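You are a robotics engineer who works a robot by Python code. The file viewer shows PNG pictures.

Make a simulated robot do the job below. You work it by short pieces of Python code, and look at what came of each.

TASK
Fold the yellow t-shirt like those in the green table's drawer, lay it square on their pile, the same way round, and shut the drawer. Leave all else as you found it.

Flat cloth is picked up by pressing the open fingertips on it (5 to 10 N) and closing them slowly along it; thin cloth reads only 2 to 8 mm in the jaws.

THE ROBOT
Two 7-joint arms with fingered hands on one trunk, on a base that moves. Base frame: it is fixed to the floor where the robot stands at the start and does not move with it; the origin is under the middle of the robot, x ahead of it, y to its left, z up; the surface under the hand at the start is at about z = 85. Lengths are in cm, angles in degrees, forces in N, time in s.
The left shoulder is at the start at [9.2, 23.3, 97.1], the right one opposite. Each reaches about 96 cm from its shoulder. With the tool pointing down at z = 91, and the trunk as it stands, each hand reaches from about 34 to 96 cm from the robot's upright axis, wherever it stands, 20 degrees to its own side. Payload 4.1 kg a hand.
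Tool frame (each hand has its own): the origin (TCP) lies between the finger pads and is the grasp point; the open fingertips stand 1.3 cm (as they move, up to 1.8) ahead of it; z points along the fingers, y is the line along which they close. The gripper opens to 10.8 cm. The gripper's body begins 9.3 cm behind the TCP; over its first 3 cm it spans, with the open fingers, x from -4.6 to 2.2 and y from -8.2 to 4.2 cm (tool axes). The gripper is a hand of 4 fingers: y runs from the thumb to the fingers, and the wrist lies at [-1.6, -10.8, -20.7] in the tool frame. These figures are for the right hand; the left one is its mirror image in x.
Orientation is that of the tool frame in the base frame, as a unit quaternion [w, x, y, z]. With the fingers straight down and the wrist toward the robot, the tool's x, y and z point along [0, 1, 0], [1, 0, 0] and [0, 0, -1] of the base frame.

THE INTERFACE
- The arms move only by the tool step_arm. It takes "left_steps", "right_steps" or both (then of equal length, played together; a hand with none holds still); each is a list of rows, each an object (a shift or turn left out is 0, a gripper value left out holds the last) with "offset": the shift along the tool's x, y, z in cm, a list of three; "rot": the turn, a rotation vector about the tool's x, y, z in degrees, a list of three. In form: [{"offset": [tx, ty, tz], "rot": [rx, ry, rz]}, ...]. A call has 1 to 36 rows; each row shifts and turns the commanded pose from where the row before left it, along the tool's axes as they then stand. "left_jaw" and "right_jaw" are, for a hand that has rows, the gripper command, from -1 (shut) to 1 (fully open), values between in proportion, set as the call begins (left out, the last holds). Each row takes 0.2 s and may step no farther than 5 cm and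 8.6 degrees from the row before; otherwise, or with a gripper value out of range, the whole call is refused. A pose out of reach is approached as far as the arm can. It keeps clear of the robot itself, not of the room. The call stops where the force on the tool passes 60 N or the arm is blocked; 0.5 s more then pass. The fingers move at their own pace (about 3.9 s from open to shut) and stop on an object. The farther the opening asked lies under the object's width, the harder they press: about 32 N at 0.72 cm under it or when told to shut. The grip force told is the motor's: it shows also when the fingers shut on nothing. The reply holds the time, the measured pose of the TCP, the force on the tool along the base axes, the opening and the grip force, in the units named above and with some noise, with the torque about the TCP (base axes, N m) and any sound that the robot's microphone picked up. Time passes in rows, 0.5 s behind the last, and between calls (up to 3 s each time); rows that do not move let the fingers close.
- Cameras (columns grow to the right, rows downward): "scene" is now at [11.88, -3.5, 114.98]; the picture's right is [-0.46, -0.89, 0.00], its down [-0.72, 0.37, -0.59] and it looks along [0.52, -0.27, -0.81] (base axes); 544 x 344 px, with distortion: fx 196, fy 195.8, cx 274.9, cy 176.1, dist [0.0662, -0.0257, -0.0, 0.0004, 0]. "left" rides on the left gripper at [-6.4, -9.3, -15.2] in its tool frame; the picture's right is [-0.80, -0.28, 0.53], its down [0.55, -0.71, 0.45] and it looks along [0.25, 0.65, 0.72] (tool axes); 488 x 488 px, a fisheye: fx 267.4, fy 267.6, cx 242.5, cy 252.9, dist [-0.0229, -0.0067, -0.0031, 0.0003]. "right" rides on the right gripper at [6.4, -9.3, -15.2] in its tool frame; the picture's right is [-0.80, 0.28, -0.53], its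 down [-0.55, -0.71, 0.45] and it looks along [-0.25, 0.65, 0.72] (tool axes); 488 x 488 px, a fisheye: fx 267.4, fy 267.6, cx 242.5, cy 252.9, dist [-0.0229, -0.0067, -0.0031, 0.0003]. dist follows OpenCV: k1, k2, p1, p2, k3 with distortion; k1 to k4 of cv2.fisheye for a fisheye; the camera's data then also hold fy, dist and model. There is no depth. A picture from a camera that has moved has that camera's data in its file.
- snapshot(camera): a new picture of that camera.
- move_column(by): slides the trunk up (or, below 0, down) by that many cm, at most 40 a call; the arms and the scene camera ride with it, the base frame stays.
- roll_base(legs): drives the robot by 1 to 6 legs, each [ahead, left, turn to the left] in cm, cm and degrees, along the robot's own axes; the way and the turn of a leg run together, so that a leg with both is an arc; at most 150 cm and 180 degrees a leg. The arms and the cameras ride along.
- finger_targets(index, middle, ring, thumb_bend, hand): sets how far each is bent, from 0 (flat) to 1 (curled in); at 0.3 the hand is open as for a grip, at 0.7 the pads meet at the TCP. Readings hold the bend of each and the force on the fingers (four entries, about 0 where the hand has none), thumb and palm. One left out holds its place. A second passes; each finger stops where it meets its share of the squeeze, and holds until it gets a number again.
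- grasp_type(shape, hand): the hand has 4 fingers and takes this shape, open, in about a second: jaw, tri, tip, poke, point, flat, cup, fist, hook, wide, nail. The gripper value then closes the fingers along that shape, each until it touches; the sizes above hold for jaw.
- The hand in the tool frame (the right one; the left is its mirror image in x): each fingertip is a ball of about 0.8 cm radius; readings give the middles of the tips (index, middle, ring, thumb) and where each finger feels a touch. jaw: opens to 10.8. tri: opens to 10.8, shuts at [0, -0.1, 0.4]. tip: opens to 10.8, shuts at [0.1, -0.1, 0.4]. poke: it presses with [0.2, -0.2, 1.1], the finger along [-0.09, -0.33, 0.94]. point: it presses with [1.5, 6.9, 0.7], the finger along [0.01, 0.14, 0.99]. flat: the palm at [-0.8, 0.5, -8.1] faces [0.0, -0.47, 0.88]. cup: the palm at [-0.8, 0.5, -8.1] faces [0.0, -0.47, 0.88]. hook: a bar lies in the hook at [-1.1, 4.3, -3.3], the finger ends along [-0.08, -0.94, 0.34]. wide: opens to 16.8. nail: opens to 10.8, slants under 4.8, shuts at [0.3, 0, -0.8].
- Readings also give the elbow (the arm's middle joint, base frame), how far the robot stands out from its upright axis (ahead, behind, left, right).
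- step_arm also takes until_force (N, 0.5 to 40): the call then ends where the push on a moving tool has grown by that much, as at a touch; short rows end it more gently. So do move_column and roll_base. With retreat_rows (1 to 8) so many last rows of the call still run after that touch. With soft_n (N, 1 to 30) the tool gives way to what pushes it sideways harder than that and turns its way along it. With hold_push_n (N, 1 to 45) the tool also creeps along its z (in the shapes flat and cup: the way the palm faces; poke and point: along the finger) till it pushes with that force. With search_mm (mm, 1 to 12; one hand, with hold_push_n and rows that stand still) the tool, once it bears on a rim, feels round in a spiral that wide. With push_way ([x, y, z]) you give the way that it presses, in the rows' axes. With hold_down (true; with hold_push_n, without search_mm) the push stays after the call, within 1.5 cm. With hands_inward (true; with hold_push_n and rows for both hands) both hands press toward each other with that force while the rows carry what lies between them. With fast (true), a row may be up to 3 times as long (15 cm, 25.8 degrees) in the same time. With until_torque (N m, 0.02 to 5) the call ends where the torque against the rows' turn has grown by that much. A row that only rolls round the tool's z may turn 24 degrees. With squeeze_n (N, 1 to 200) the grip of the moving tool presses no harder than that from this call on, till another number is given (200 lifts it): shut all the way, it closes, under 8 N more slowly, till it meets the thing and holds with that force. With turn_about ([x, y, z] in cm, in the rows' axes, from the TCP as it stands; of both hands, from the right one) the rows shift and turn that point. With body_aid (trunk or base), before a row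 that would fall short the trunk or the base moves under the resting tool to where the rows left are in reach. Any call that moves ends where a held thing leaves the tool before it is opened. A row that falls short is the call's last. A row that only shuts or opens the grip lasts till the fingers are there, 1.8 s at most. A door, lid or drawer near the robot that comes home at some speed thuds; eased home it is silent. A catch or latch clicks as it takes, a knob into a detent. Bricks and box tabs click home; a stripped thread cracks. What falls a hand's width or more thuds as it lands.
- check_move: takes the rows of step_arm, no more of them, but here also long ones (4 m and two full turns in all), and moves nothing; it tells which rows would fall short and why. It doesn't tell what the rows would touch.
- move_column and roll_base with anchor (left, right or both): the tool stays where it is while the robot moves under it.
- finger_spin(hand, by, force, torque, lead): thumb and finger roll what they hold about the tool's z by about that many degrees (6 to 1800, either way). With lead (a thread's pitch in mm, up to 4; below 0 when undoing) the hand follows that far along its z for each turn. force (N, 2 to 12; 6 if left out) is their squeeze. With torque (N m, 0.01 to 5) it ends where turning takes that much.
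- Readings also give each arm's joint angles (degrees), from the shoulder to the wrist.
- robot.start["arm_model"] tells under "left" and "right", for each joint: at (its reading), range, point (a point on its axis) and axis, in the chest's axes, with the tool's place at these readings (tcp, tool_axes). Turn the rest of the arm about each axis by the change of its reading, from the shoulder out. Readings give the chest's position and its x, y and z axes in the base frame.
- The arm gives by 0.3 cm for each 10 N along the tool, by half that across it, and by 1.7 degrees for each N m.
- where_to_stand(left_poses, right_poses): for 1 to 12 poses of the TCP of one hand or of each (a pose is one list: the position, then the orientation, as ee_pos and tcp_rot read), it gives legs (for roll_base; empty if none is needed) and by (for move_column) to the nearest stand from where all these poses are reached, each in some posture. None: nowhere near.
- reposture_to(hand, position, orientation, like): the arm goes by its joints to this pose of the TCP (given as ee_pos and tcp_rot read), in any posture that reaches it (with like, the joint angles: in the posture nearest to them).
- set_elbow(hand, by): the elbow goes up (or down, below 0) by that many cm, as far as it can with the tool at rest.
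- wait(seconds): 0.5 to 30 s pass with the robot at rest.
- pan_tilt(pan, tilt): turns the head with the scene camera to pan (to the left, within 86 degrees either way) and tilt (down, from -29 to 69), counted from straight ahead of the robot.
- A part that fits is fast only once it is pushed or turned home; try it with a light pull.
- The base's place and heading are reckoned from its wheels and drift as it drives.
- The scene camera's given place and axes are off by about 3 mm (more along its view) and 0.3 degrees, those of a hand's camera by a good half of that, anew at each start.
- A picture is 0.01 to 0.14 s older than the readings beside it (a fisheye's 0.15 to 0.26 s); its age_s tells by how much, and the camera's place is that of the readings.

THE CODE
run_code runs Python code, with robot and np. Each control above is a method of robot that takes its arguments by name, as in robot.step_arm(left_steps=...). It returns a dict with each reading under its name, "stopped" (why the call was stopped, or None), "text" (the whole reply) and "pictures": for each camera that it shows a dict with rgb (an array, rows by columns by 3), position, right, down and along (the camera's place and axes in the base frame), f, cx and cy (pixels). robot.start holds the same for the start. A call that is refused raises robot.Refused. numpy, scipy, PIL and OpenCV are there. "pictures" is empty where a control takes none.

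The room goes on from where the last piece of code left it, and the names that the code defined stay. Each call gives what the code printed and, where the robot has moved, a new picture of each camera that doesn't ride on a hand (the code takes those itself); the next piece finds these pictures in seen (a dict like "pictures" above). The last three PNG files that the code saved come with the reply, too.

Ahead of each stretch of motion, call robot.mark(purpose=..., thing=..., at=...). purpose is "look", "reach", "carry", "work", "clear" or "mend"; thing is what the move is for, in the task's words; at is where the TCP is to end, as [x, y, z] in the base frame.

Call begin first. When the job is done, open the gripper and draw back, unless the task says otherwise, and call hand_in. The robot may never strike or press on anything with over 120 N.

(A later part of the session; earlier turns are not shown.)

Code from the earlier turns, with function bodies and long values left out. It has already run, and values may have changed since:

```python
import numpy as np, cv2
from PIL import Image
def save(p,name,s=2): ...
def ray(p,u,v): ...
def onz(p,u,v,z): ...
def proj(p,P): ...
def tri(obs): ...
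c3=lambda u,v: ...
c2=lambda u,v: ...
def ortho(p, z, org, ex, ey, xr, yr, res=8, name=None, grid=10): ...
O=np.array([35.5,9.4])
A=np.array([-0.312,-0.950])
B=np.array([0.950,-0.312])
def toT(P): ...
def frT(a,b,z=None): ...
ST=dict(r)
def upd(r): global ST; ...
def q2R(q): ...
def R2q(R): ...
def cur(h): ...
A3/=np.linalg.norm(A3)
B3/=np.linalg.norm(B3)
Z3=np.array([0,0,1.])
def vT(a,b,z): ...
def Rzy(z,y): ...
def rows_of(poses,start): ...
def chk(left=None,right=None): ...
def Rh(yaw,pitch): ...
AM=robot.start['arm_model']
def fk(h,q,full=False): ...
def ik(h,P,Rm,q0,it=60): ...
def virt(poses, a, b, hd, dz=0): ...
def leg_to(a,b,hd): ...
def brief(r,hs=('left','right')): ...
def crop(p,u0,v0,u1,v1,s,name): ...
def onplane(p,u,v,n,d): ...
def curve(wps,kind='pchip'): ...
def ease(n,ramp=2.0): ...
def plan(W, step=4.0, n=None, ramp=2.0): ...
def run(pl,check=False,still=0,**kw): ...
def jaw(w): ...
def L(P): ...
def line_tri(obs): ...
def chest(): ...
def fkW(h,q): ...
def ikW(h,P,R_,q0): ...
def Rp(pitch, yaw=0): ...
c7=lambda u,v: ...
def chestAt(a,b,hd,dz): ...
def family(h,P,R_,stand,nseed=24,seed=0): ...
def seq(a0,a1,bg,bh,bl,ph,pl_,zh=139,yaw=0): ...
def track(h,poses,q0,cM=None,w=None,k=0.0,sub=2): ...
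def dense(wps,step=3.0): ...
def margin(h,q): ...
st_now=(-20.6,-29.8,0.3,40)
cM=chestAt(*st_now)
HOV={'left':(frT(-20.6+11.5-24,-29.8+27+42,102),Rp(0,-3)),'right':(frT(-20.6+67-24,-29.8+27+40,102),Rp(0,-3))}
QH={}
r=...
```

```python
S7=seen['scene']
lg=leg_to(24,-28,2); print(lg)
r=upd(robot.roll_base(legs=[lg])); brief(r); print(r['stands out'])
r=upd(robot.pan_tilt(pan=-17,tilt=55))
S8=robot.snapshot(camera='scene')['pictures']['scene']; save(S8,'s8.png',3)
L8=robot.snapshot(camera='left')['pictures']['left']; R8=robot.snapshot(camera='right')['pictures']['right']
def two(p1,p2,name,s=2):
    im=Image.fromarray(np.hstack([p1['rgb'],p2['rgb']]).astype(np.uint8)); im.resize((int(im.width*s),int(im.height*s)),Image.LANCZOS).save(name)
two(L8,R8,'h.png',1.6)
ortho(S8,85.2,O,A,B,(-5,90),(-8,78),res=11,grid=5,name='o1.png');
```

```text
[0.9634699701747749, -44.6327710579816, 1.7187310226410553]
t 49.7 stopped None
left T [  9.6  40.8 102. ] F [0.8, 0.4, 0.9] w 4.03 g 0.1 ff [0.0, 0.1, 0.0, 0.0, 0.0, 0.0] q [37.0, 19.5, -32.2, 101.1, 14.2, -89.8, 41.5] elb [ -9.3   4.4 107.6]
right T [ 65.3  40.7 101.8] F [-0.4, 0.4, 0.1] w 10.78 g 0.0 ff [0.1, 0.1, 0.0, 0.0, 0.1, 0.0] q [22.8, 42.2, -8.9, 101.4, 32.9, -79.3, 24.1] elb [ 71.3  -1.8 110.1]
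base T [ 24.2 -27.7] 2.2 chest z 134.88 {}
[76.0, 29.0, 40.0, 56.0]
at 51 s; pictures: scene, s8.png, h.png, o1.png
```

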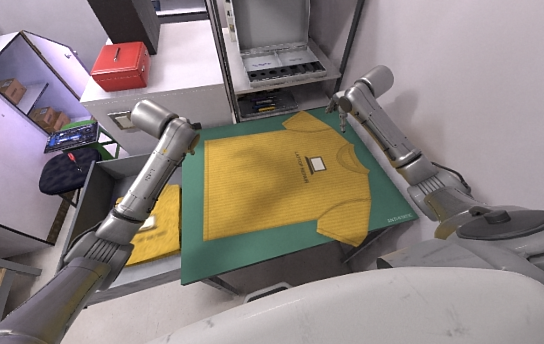

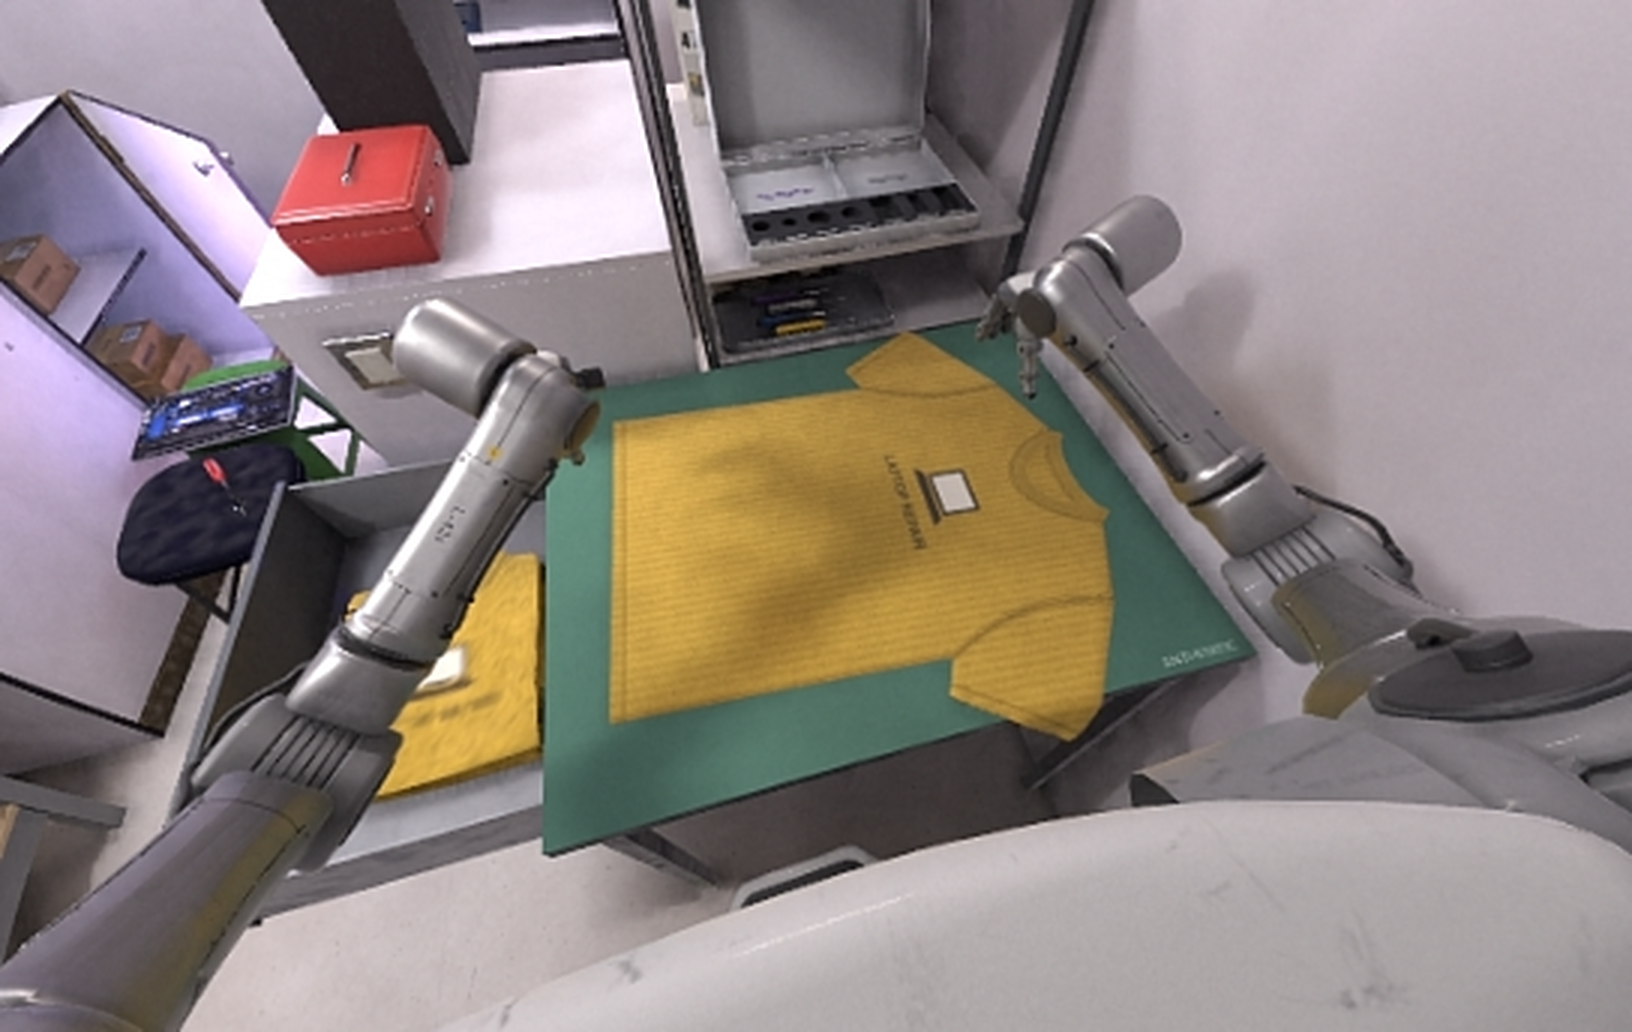

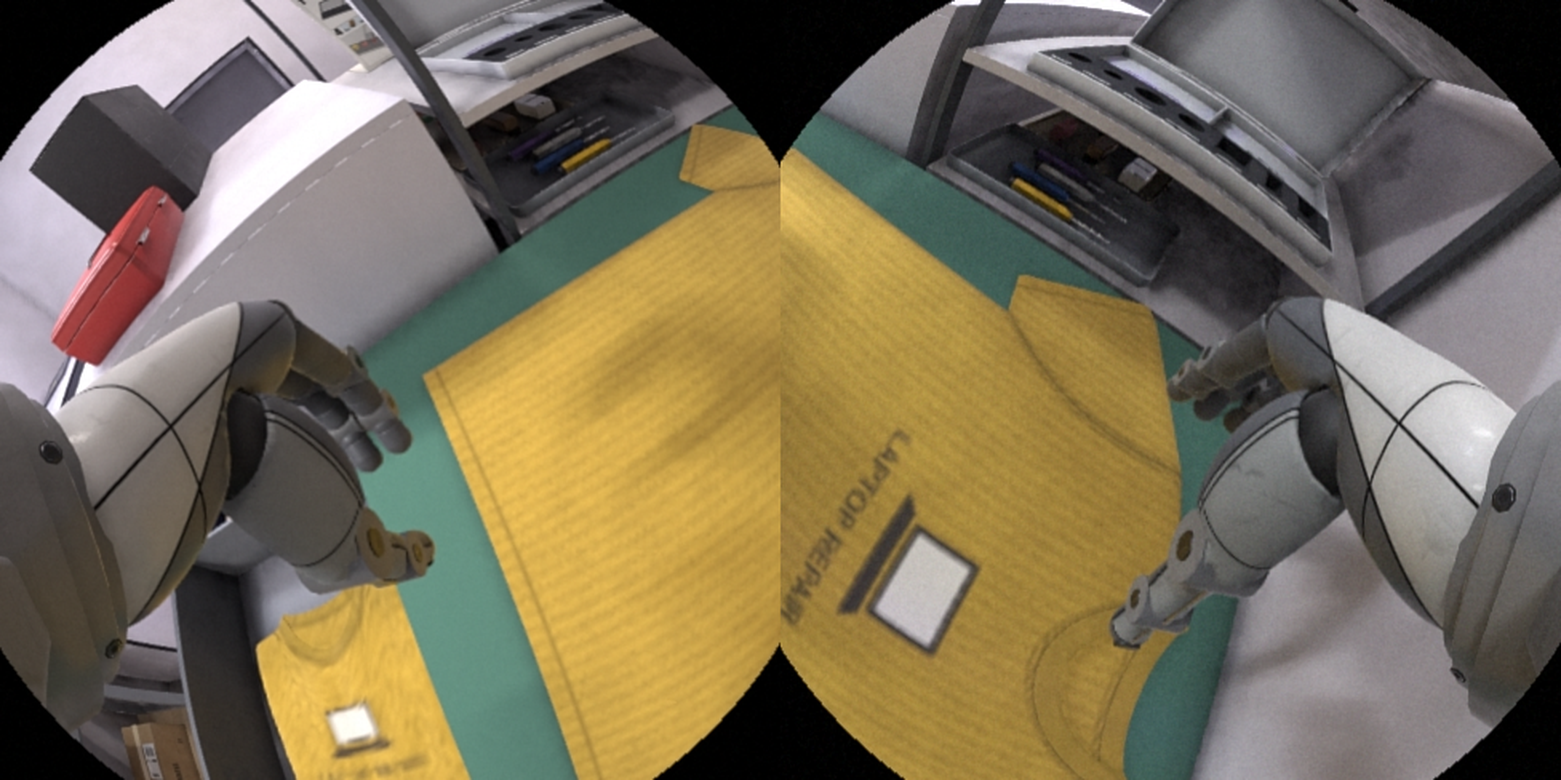

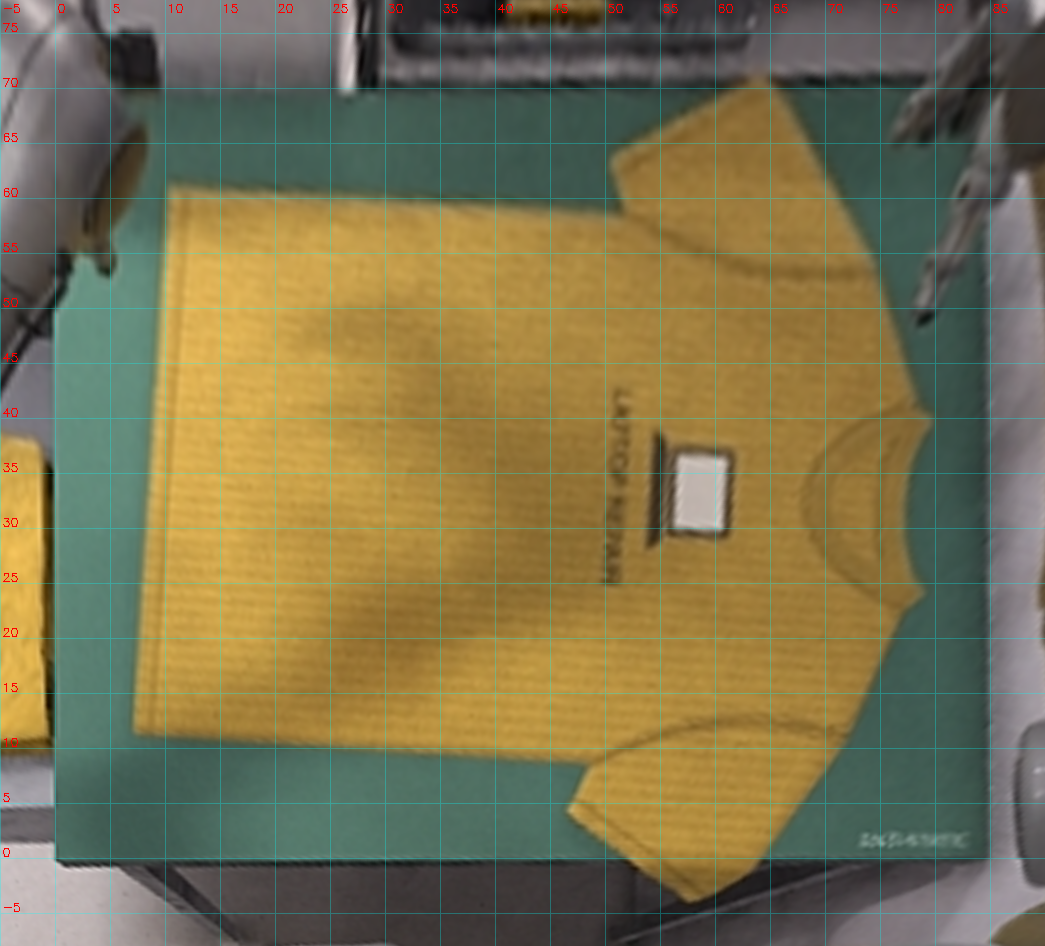

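```python
i1=ortho(L8,85.2,O,A,B,(-2,35),(28,72),res=15,grid=5); i2=ortho(R8,85.2,O,A,B,(48,88),(28,72),res=15,grid=5)
Image.fromarray(np.hstack([i1,i2])).save('o1.png')
c16=lambda u,v:((u+.5)/1.6-.5,(v+.5)/1.6-.5)
c16r=lambda u,v:((u+.5)/1.6-.5-488,(v+.5)/1.6-.5)
for n,o in dict(hemF=[(S8,*c3(613,423)),(L8,*c16(423,375))],cuff=[(S8,*c3(846,371)),(L8,*c16(680,179)),(R8,*c16r(1018,276))],tip=[(S8,*c3(908,332)),(R8,*c16r(1152,307))],scr=[(S8,*c3(952,491)),(R8,*c16r(924,590))]).items():
    X,e=tri(o); print(n,toT(X),e)
```

```text
hemF [ 9.5 63.6 82.5] [0.14, 0.14]
cuff [49.9 63.1 85.4] [0.59, 0.41, 0.37]
tip [63.3 67.8 87.9] [0.32, 0.32]
scr [58.1 33.1 85.7] [0.24, 0.24]
at 51 s; pictures: o1.png
```

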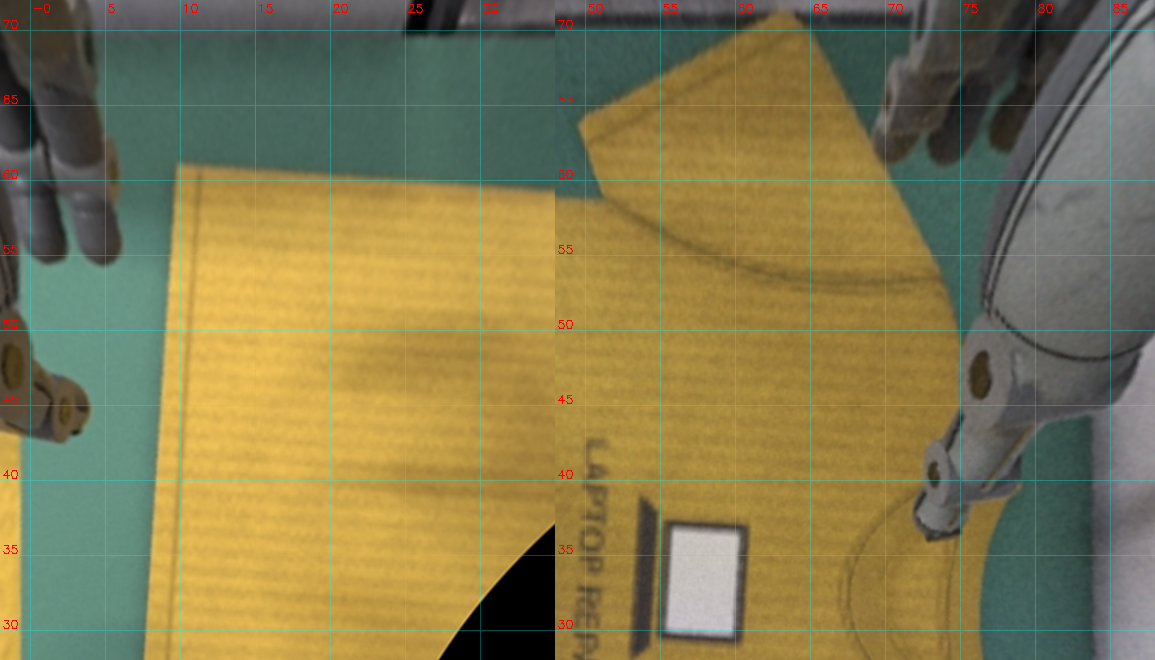

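```python
ang=np.radians(-3.5); U=np.array([np.cos(ang),np.sin(ang)]); V=np.array([-np.sin(ang),np.cos(ang)]); H0=np.array([8.2,36.15])
gl=H0+3.3*U+13.5*V; gr=H0+63.8*U+13.5*V; print(gl,gr)
Rk=Rp(0,-3.5)
pl=plan({'left':[(frT(*(gl+[-0.3,-1]),92),Rk),(frT(*gl,87.4),Rk)],'right':[(frT(*(gr+[-1,-0.7]),92),Rk),(frT(*gr,87.4),Rk)]},step=3)
print(len(pl['left']),run(pl,check=True).split('\n')[0])
robot.mark(purpose='reach',thing="yellow t-shirt",at=L(frT(*gl,86.5)))
r=run(pl,left_jaw=jaw(5.5),right_jaw=jaw(5.5)); brief(r)
Z0=[{'offset':[0,0,0]}]
r=upd(robot.step_arm(left_steps=Z0*6,right_steps=Z0*6,hold_push_n=7)); brief(r); print(r['text'][:120]); print(r['left_ee_pos'],r['right_ee_pos'],r['left_fingertips'],r['right_fingertips'],r['stands out'])
def hands(name='h.png'):
    global LP,RP
    LP=robot.snapshot(camera='left')['pictures']['left']; RP=robot.snapshot(camera='right')['pictures']['right']; two(LP,RP,name,1.6)
hands()
```

```text
[12.31800012 49.4233596 ] [72.70515542 45.72992296]
8 every row is in reach
t 53.6 stopped None
left T [12.5 49.4 87.4] F [0.8, -1.5, 1.4] w 5.28 g 0.0 ff [0.0, 0.0, 0.0, 0.1, 0.0, 0.0] q [42.3, 11.0, -37.6, 62.9, 12.1, -59.4, 38.9] elb [ -2.9   6.9 108.5]
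right T [72.7 45.6 87.6] F [0.0, 0.2, 1.1] w 5.5 g 0.1 ff [0.0, 0.1, 0.0, 0.1, 0.0, 0.0] q [26.3, 37.9, -12.1, 69.2, 33.6, -55.0, 11.6] elb [ 68.5   0.5 109.4]
base T [ 24.2 -27.7] 2.2 chest z 134.88 {}
t 55.3 stopped None
left T [12.5 49.4 86.7] F [-0.4, -1.0, 3.0] w 5.28 g 0.0 ff [0.0, 0.0, 0.1, 0.1, 0.0, 0.0] q [42.2, 10.7, -37.8, 61.8, 11.9, -58.4, 38.9] elb [ -2.8   6.8 108.4]
right T [72.6 45.6 86.7] F [0.2, -0.3, 0.8] w 5.5 g 0.0 ff [0.0, 0.0, 0.0, 0.0, 0.0, 0.0] q [26.5, 37.3, -12.4, 67.6, 33.6, -53.8, 11.2] elb [ 68.1   0.7 109.2]
base T [ 24.2 -27.7] 2.2 chest z 134.88 {}
t: 55.3
left_ee_pos: [78.52, -17.88, 86.72]
left_tcp_rot: [-0.001, 0.826, 0.564, -0.001]
left_wrist_force: [-0.4, -1.0, 
[78.52, -17.88, 86.72] [56.2, -73.86, 86.67] [[-0.84, 3.52, 0.34], [1.0, 3.52, 0.44], [2.85, 3.46, 0.01], [0.27, -3.6, 0.29]] [[0.99, 3.52, 0.46], [-0.96, 3.49, 0.38], [-2.76, 3.54, -0.04], [-0.29, -3.56, 0.18]] [85.0, 29.0, 34.0, 56.0]
at 55 s; pictures: scene, h.png
```

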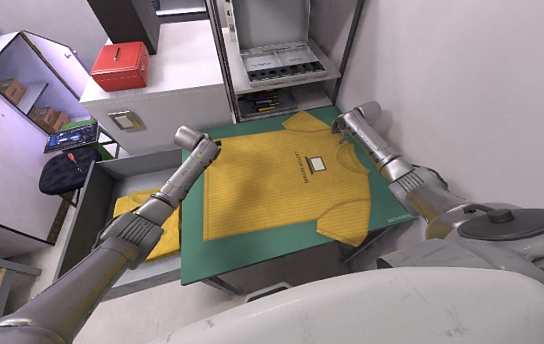

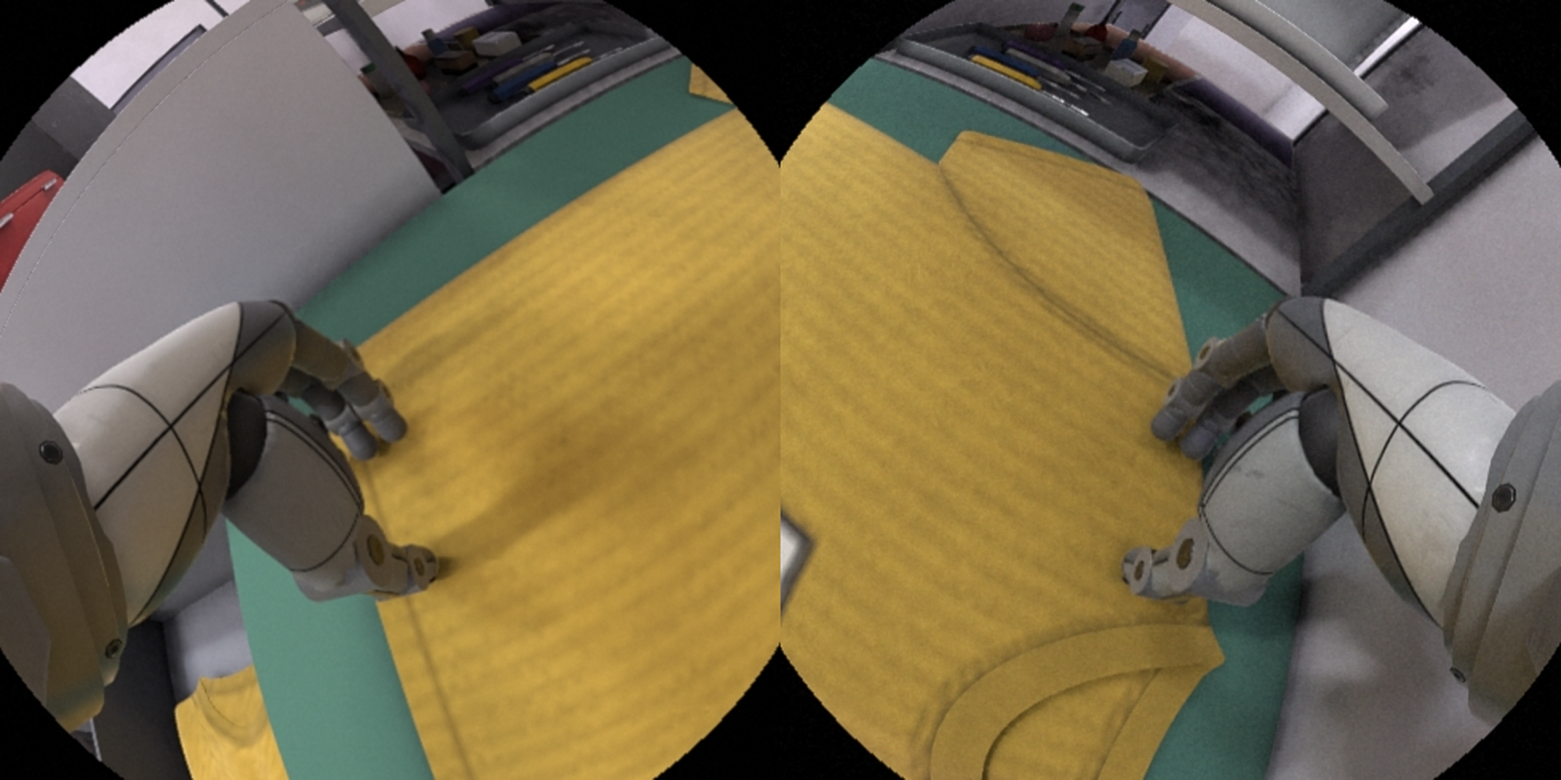

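```python
r=upd(robot.step_arm(left_steps=Z0*8,right_steps=Z0*8,hold_push_n=7)); brief(r); print(r['text']); 
```

```text
t 57.4 stopped None
left T [12.5 49.4 86.4] F [-0.3, 1.6, 8.2] w 5.38 g 0.0 ff [0.1, 0.1, 0.1, 0.1, 0.1, 0.1] q [42.3, 10.3, -37.9, 60.4, 11.5, -57.2, 39.1] elb [ -2.5   6.9 108.5]
right T [72.6 45.6 86.5] F [-1.3, -0.1, 6.3] w 5.47 g 0.1 ff [0.0, 0.1, 0.1, 0.0, 0.0, 0.0] q [26.6, 37.1, -12.4, 66.8, 33.5, -52.9, 10.8] elb [ 68.    0.7 109.2]
base T [ 24.2 -27.7] 2.2 chest z 134.89 {}
t: 57.4
left_ee_pos: [78.57, -17.87, 86.41]
left_tcp_rot: [0.002, 0.826, 0.564, 0.001]
left_wrist_force: [-0.3, 1.6, 8.2]
left_mean force: [-0.56, 0.07, 5.03]
left_moment: [0.07, 0.21, 0.13]
left_width: 5.38
left_grip_force: 0.0
left_shape: jaw
left_bend: [0.5, 0.5, 0.5, 0.5]
left_finger forces: [0.1, 0.1, 0.1, 0.1, 0.1, 0.1]
left_fingertips: [[-0.89, 3.45, 0.48], [1.0, 3.52, 0.44], [2.85, 3.46, 0.01], [0.3, -3.66, 0.3]]
left_joint angles: [42.3, 10.3, -37.9, 60.4, 11.5, -57.2, 39.1]
left_elbow: [42.8, 9.6, 108.5]
right_ee_pos: [56.2, -73.87, 86.47]
right_tcp_rot: [0.002, 0.827, 0.562, 0.0]
right_wrist_force: [-1.3, -0.1, 6.3]
right_mean force: [-0.58, -0.08, 5.69]
right_moment: [-0.04, -0.11, 0.02]
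right_width: 5.47
right_grip_force: 0.1
right_shape: jaw
right_bend: [0.5, 0.5, 0.49, 0.49]
right_finger forces: [0.0, 0.1, 0.1, 0.0, 0.0, 0.0]
right_fingertips: [[0.86, 3.41, 0.52], [-0.88, 3.53, 0.32], [-2.76, 3.54, -0.04], [-0.35, -3.55, 0.28]]
right_joint angles: [26.6, 37.1, -12.4, 66.8, 33.5, -52.9, 10.8]
right_elbow: [15.0, -55.4, 109.2]
left joints allow a turn about the tool's z of: [60.0, -60.0]
right joints allow a turn about the tool's z of: [90.0, -50.0]
trunk travel left (down, up): [-85.6, 8.4]
robot x, y, heading: [1.67, -4.93, -16.0]
stands out: [85.0, 29.0, 34.0, 56.0]
chest position: [1.78, -5.06, 134.89]
chest axes: [[0.9612, -0.276, -0.0027], [0.276, 0.9612, 0.0009], [0.0023, -0.0016, 1.0]]
head pan, tilt: [-17.0, 55.0]
at 58 s; pictures: scene
```

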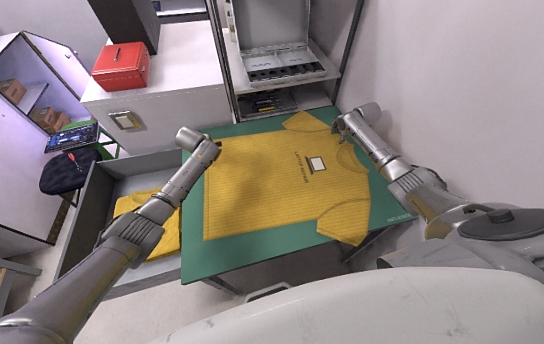

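```python
robot.mark(purpose='work',thing="yellow t-shirt",at=L(frT(*gl,86.4)))
r=upd(robot.step_arm(left_steps=Z0*3,right_steps=Z0*3,hold_push_n=7,left_jaw=-1,right_jaw=-1)); brief(r); print(r['left_fingertips'],r['right_fingertips'])
hands()
```

```text
t 61.1 stopped stopped in row 1 (right hand): the held thing left the tool; the commanded pose is now the measured one
left T [12.5 49.4 86.5] F [-0.7, -1.0, 1.1] w 0.0 g 32.0 ff [0.0, 0.0, 0.0, 0.0, 0.0, 0.0] q [42.3, 10.4, -37.8, 60.9, 11.9, -57.9, 38.8] elb [ -2.6   6.8 108.5]
right T [72.7 45.7 86.4] F [0.3, -0.6, 5.3] w 0.32 g 0.0 ff [0.1, 0.1, 0.0, 0.0, 0.0, 0.1] q [26.6, 37.2, -12.4, 66.9, 33.6, -53.1, 10.8] elb [ 68.    0.7 109.2]
base T [ 24.2 -27.7] 2.2 chest z 134.88 {}
[[-0.86, 0.36, 0.5], [1.25, 0.13, 0.28], [2.72, -0.06, -0.01], [-0.09, -0.84, 0.31]] [[0.85, 1.16, 0.45], [-0.95, 0.89, 0.34], [-2.7, 0.7, 0.02], [0.26, -0.51, 0.32]]
at 63 s; pictures: scene, h.png
```

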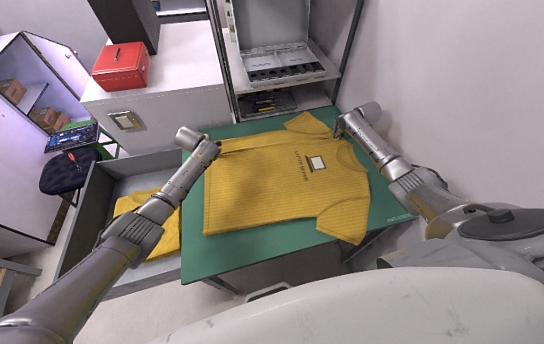

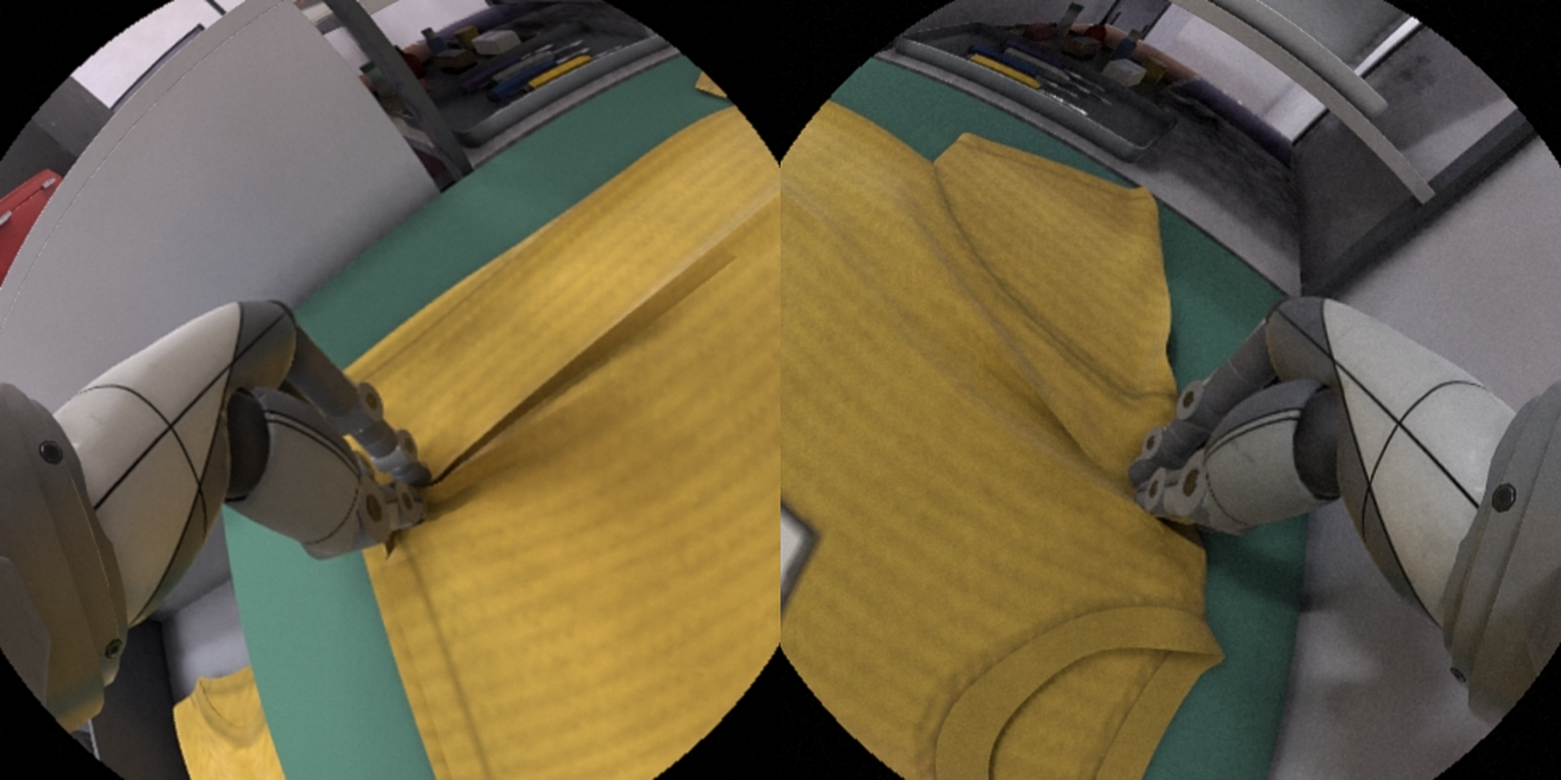

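```python
r=upd(robot.step_arm(right_steps=Z0*2,right_jaw=-1)); brief(r); print(r['right_fingertips'])
if r['right_grip_force']>10:
    robot.mark(purpose='work',thing="yellow t-shirt",at=L(frT(*gl,95)))
    pl=plan({h:[(cur(h)[0]+8*Z3+0.8*B3-0.6*A3,cur(h)[1])] for h in ('left','right')},step=2)
    r=run(pl); brief(r)
hands()
```

```text
t 65.5 stopped None
left T [12.5 49.4 86.5] F [-0.2, -2.1, 1.1] w 0.0 g 31.6 ff [0.1, 0.0, 0.1, 0.0, 0.0, 0.0] q [42.4, 10.4, -37.8, 60.7, 11.9, -57.7, 38.8] elb [ -2.5   7.  108.5]
right T [72.8 45.6 86.6] F [-2.5, 0.6, 7.3] w 0.0 g 32.5 ff [0.1, 0.1, 0.1, 0.0, 0.1, 0.0] q [26.6, 37.3, -12.4, 66.9, 33.8, -53.2, 10.7] elb [ 68.1   0.7 109.2]
base T [ 24.2 -27.7] 2.2 chest z 134.89 {}
[[1.06, 0.76, 0.47], [-1.09, -1.0, -0.15], [-2.72, 0.08, 0.07], [0.27, 0.41, 0.22]]
t 67.7 stopped None
left T [11.9 50.2 94.4] F [-0.2, -1.0, -1.9] w 0.0 g 32.4 ff [0.1, 0.0, 0.0, 0.0, 0.0, 0.1] q [44.9, 13.1, -34.4, 70.6, 14.9, -68.8, 36.8] elb [ -4.1   8.3 110.2]
right T [72.1 46.4 94.2] F [-1.3, 0.9, -1.6] w 0.0 g 2.3 ff [0.0, 0.0, 0.0, 0.0, 0.1, 0.1] q [28.2, 40.5, -10.6, 76.1, 34.6, -63.5, 14.1] elb [ 69.7   1.3 111.1]
base T [ 24.2 -27.7] 2.2 chest z 134.88 {}
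at 68 s; pictures: scene, h.png
```

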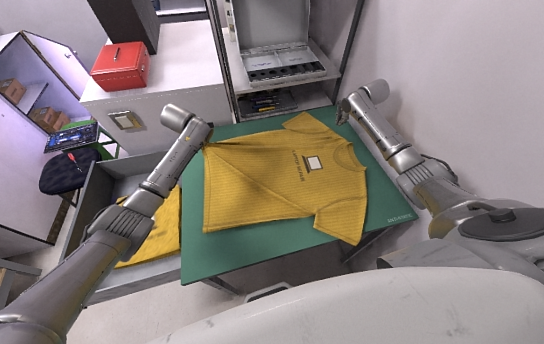

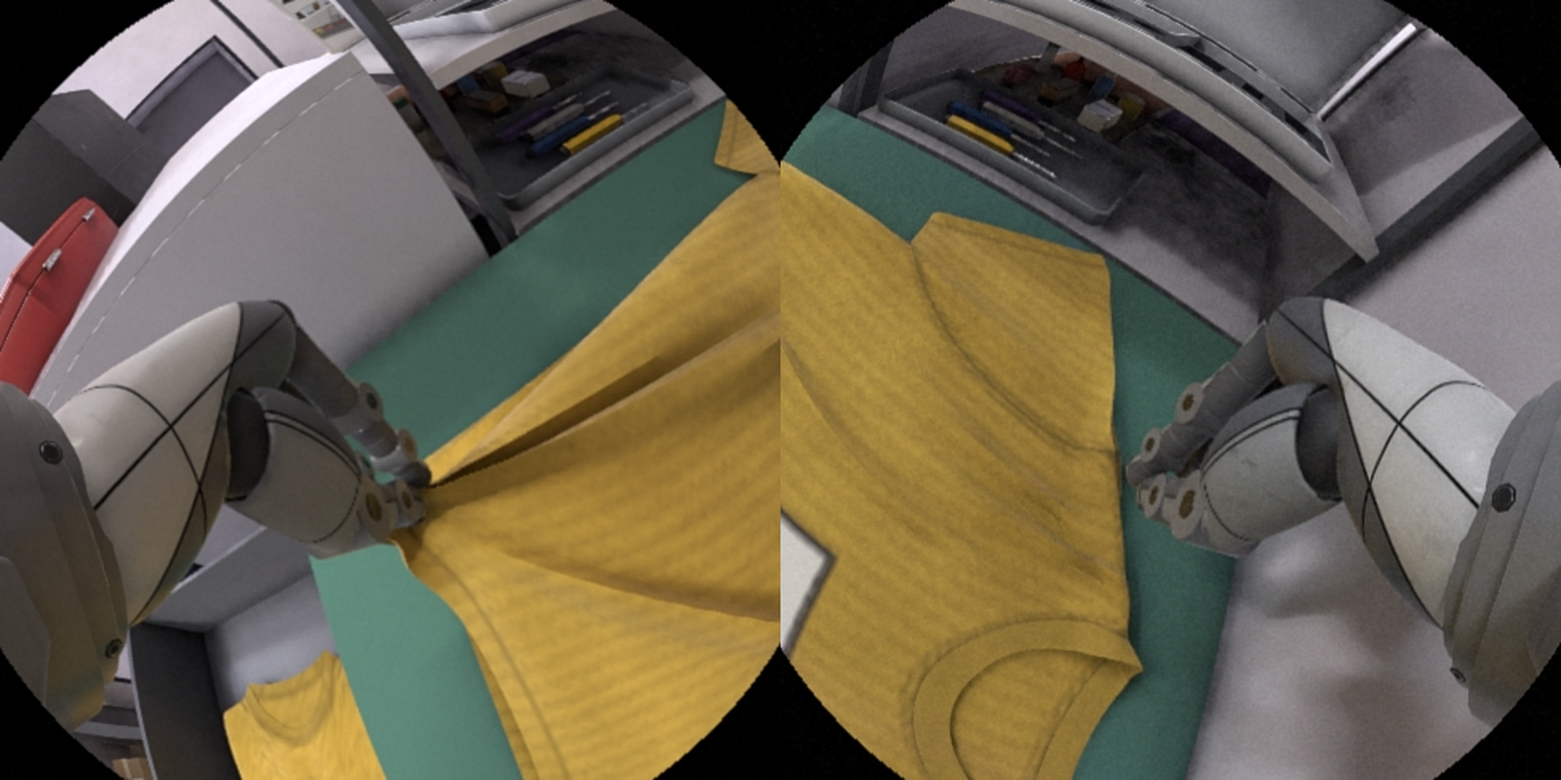

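```python
crop(LP,200,250,400,488,5,'a.png'); S9=robot.snapshot(camera='scene')['pictures']['scene']; crop(S9,180,100,390,260,6,'b.png'); print(r['left_fingertips'],r['right_fingertips'])
ortho(RP,85.3,O,A,B,(45,88),(25,72),res=18,grid=5,name='o1.png');
```

```text
[[-0.95, 0.38, 0.52], [1.25, 0.13, 0.28], [2.72, -0.06, -0.01], [-0.16, -0.73, 0.31]] [[1.12, 0.6, 0.54], [-1.03, -0.22, 0.14], [-2.73, 0.4, 0.06], [0.19, -0.2, 0.16]]
at 68 s; pictures: a.png, b.png, o1.png
```

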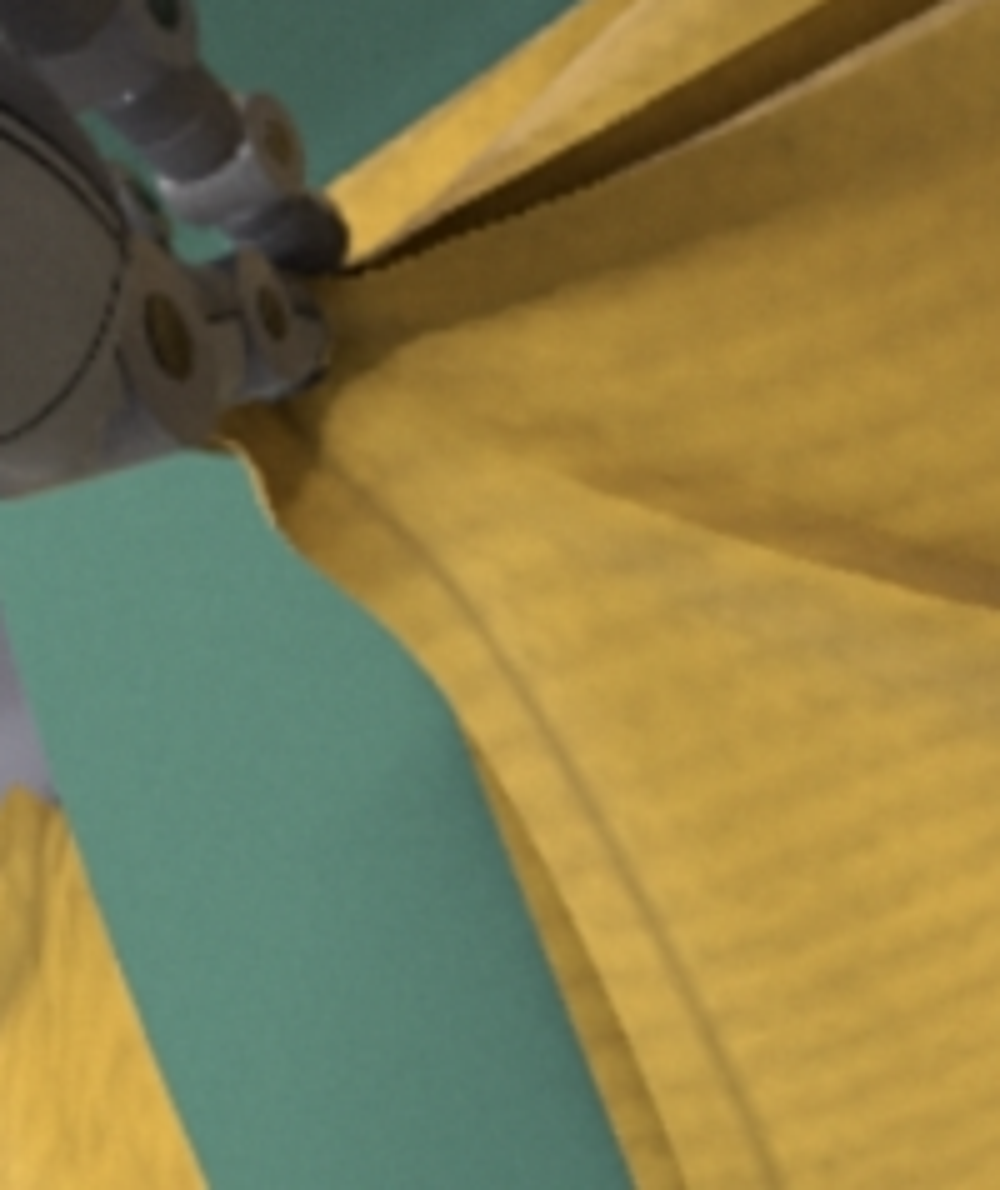

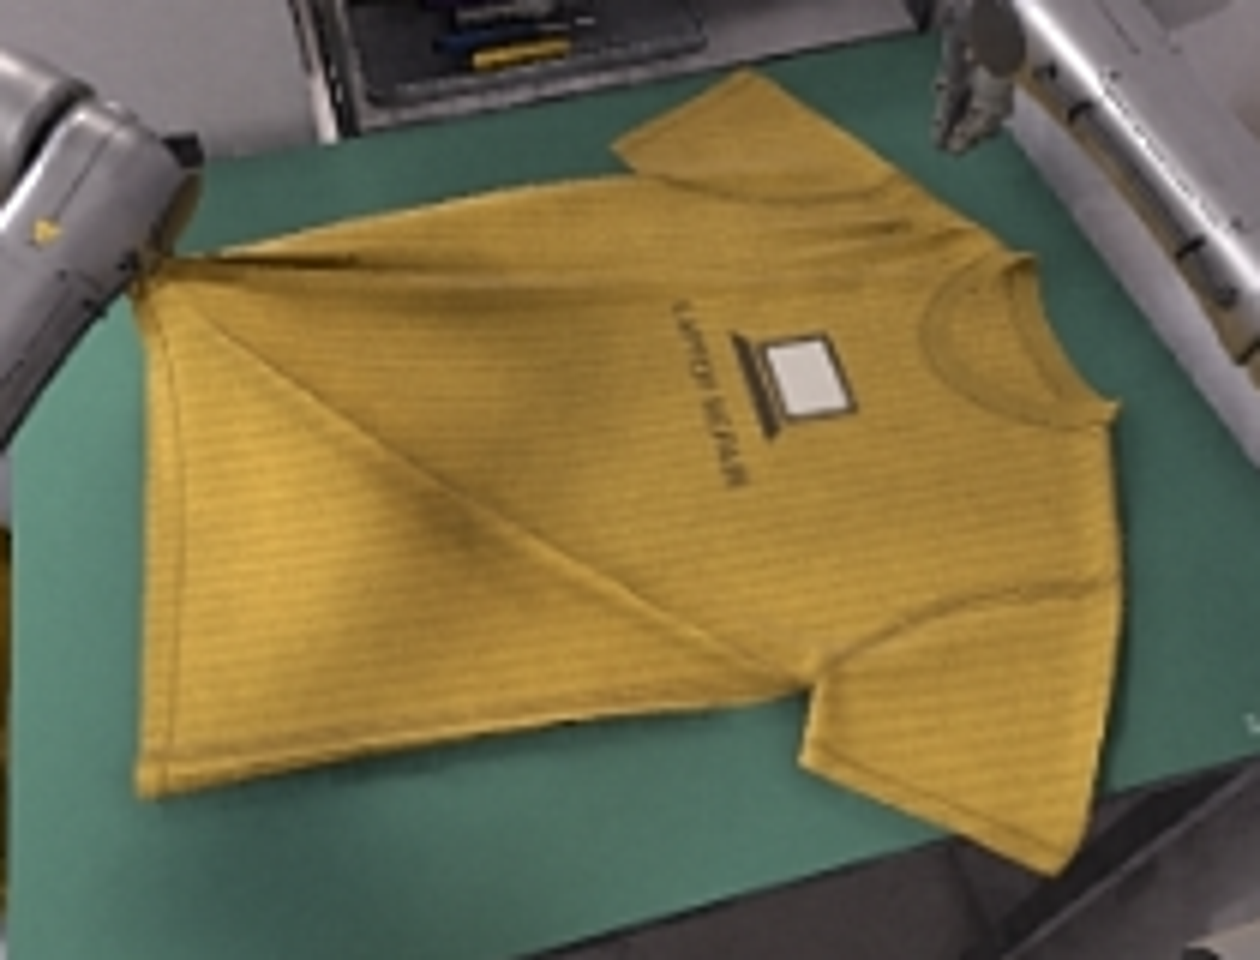

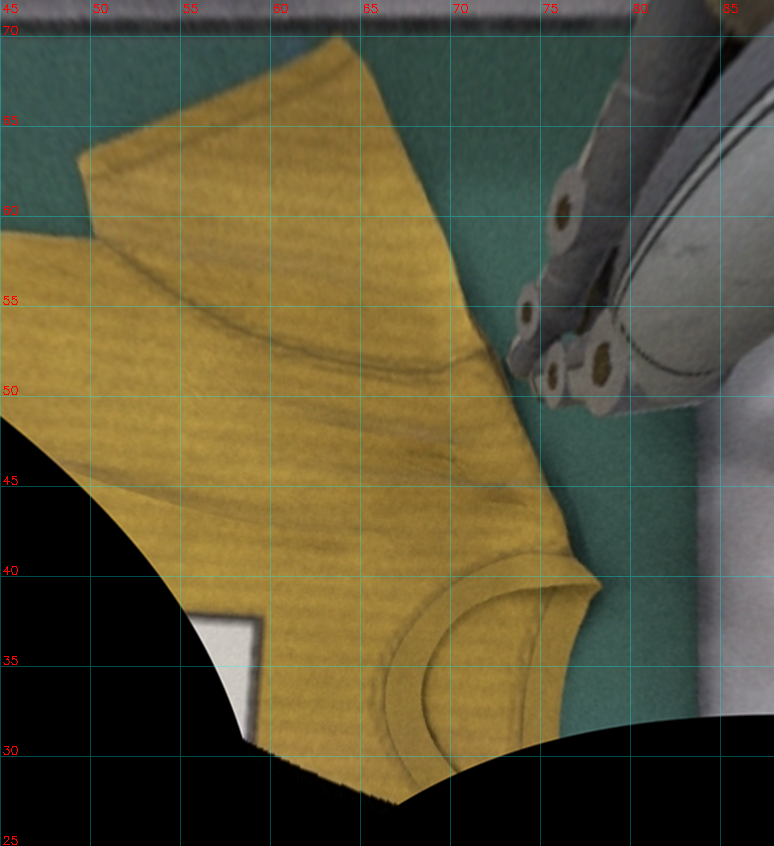

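```python
i1=ortho(LP,85.3,O,A,B,(-2,40),(25,70),res=14,grid=5); 
i2=ortho(S9,85.3,O,A,B,(0,84),(-8,72),res=12,grid=5,name='o2.png')
Image.fromarray(i1).save('o1.png')
```

```text
at 68 s; pictures: o2.png, o1.png
```

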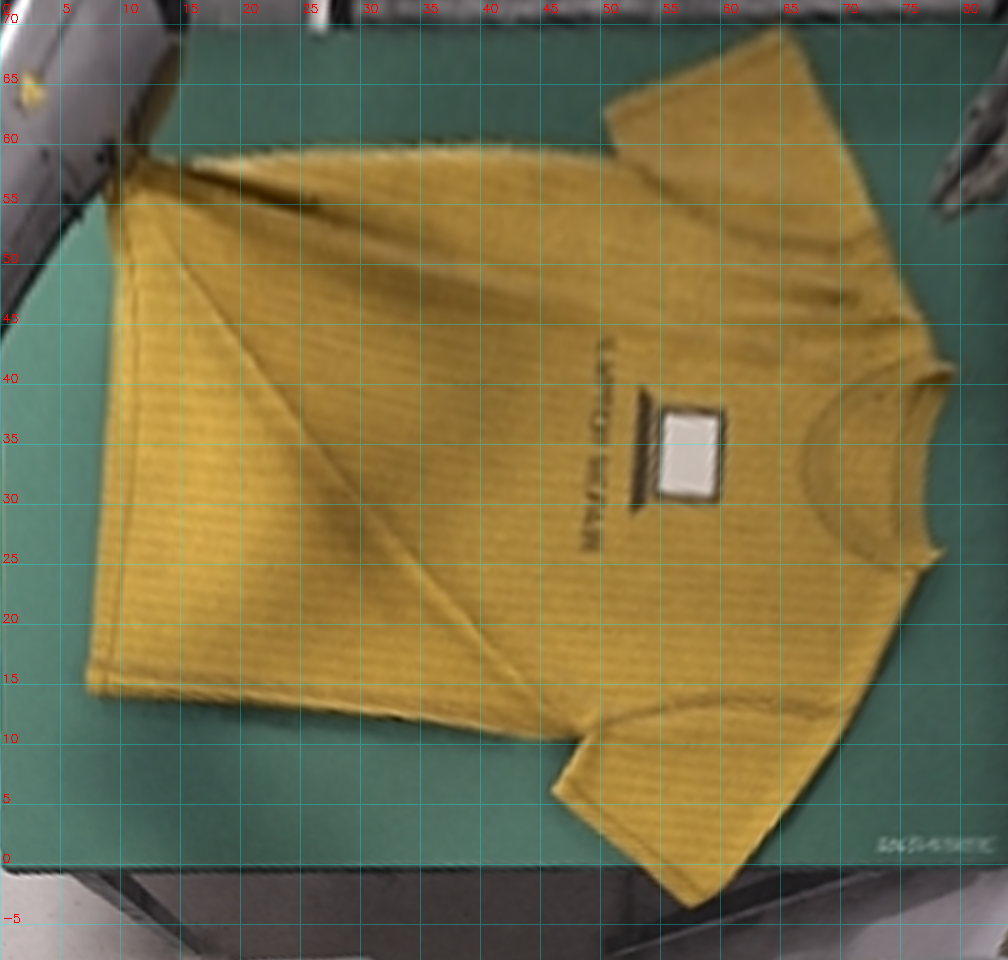

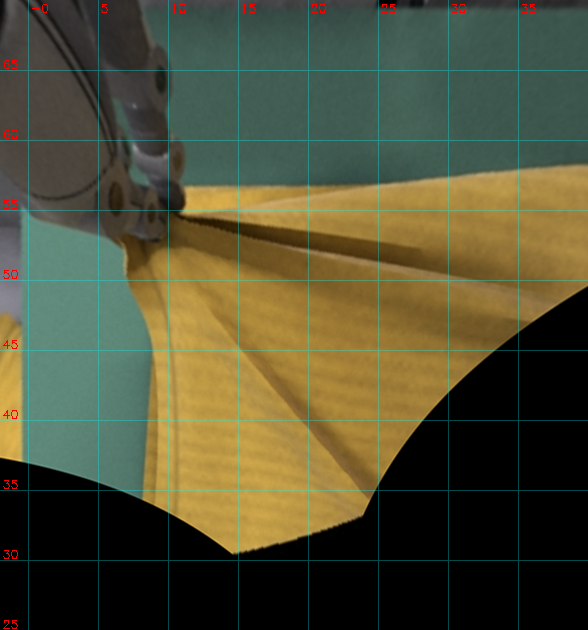

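```python
def seqN(h):
    if h=='left':
        return [(frT(11,22,105),Rp(0)),(frT(10.5,15,86.4),Rp(0)),(frT(7,10,110),Rp(45)),(frT(1,0,150),Rp(85)),(frT(0,16,130),Rp(70)),(frT(0,32,113),Rp(55)),(frT(0,47,97),Rp(45)),(frT(0,36,87.5),Rp(30))]
    return [(frT(60,-10,100),Rp(55,10)),(frT(57.5,-2.5,84),Rp(80,10)),(frT(56,2,120),Rp(85,5)),(frT(51.5,0,162.5),Rp(90)),(frT(50.5,16,142.5),Rp(80)),(frT(50.5,32,125.5),Rp(70)),(frT(50.5,47,109.5),Rp(60)),(frT(50.5,23,87.5),Rp(35))]
for stand in [(26,-44,0,-30),(26,-44,0,-22),(26,-47,0,-30),(22,-44,0,-30),(26,-47,0,-20),(22,-47,0,-22)]:
    c=chk(left=virt(seqN('left'),*stand),right=virt(seqN('right'),*stand)); print(stand,[x[:170] for x in c['text'].split('\n') if 'fingertips' not in x])
    s2=(stand[0],stand[1],stand[2],stand[3]+40)
    for h in ('left','right'):
        sq=seqN(h); o=track(h,dense(sq,5),ST[h+'_joint angles'],chestAt(*s2),k=0.1)[3:]
        print('   ',h,'err',round(max(y[1] for y in o),1),'margin',min(margin(h,y[0]) for y in o),'elb a max',max(toT(y[2][3])[0] for y in o),'elb over table z min',min([toT(y[2][3])[2] for y in o if toT(y[2][3])[1]>-9]+[999]))
```

```text
(26, -44, 0, -30) ['left hand would fall short: row 3, 4, 5 (row 3: joint 4, 6 at its end (1 is at the shoulder); short by 12.3 cm and 23.0 degrees; another posture of the arm reaches the la', 'right hand would fall short: row 1, 2, 3, 4, 5, 7, 8 (row 1: joint 1, 4 at its end (1 is at the shoulder); short by 11.0 cm and 11.0 degrees; another posture of the arm r']
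    left err 7.9 margin (1, 4) elb a max -15.3 elb over table z min 89.9
    right err 85.1 margin (1, 4) elb a max 71.9 elb over table z min 999
(26, -44, 0, -22) ["left hand would fall short: row 3, 4, 5, 6 (row 3: the arm would meet the robot's body; short by 6.0 cm and 11.0 degrees; another posture of the arm reaches the last pose", 'right hand would fall short: row 1, 3, 4, 5, 6 (row 1: joint 1, 4 at its end (1 is at the shoulder); short by 3.3 cm and 3.0 degrees; another posture of the arm reaches t']
    left err 9.0 margin (1, 4) elb a max -5.0 elb over table z min 87.9
    right err 17.9 margin (1, 4) elb a max 80.4 elb over table z min 95.2
(26, -47, 0, -30) ['right hand would fall short: row 1, 2, 3, 4, 7, 8 (row 1: joint 1, 4 at its end (1 is at the shoulder); short by 8.2 cm and 8.0 degrees; another posture of the arm reache']
    left err 4.6 margin (1, 4) elb a max -13.5 elb over table z min 91.6
    right err 14.9 margin (1, 4) elb a max 78.0 elb over table z min 92.0
(22, -44, 0, -30) ['left hand would fall short: row 3, 4, 5 (row 3: joint 4, 6 at its end (1 is at the shoulder); short by 11.6 cm and 21.0 degrees; another posture of the arm reaches the la', 'right hand would fall short: row 1, 7, 8 (row 1: joint 1, 4 at its end (1 is at the shoulder); short by 2.5 cm and 2.0 degrees; another posture of the arm reaches the las']
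    left err 6.4 margin (1, 4) elb a max -18.2 elb over table z min 90.0
    right err 20.4 margin (1, 4) elb a max 79.6 elb over table z min 94.1
(26, -47, 0, -20) ["left hand would fall short: row 3, 4, 5 (row 3: the arm would meet the robot's body; short by 0.6 cm and 1.0 degrees; another posture of the arm reaches the last pose; wi", 'right hand would fall short: row 3, 4, 5 (row 3: joint 4 at its end (1 is at the shoulder); short by 0.9 cm and 0.0 degrees; another posture of the arm reaches the last p']
    left err 7.1 margin (1, 4) elb a max -5.2 elb over table z min 94.0
    right err 13.3 margin (1, 4) elb a max 74.4 elb over table z min 95.6
(22, -47, 0, -22) ["left hand would fall short: row 4, 5 (row 4: the arm would meet the robot's body; short by 37.2 cm and 36.0 degrees; another posture of the arm reaches the last pose; wit", 'right hand would fall short: row 7, 8 (row 7: joint 1, 2 at its end (1 is at the shoulder); short by 20.3 cm and 9.0 degrees; another posture of the arm reaches the last ']
    left err 4.8 margin (1, 4) elb a max -8.5 elb over table z min 90.9
    right err 12.5 margin (1, 4) elb a max 74.8 elb over table z min 95.4
at 68 s; pictures: scene
```

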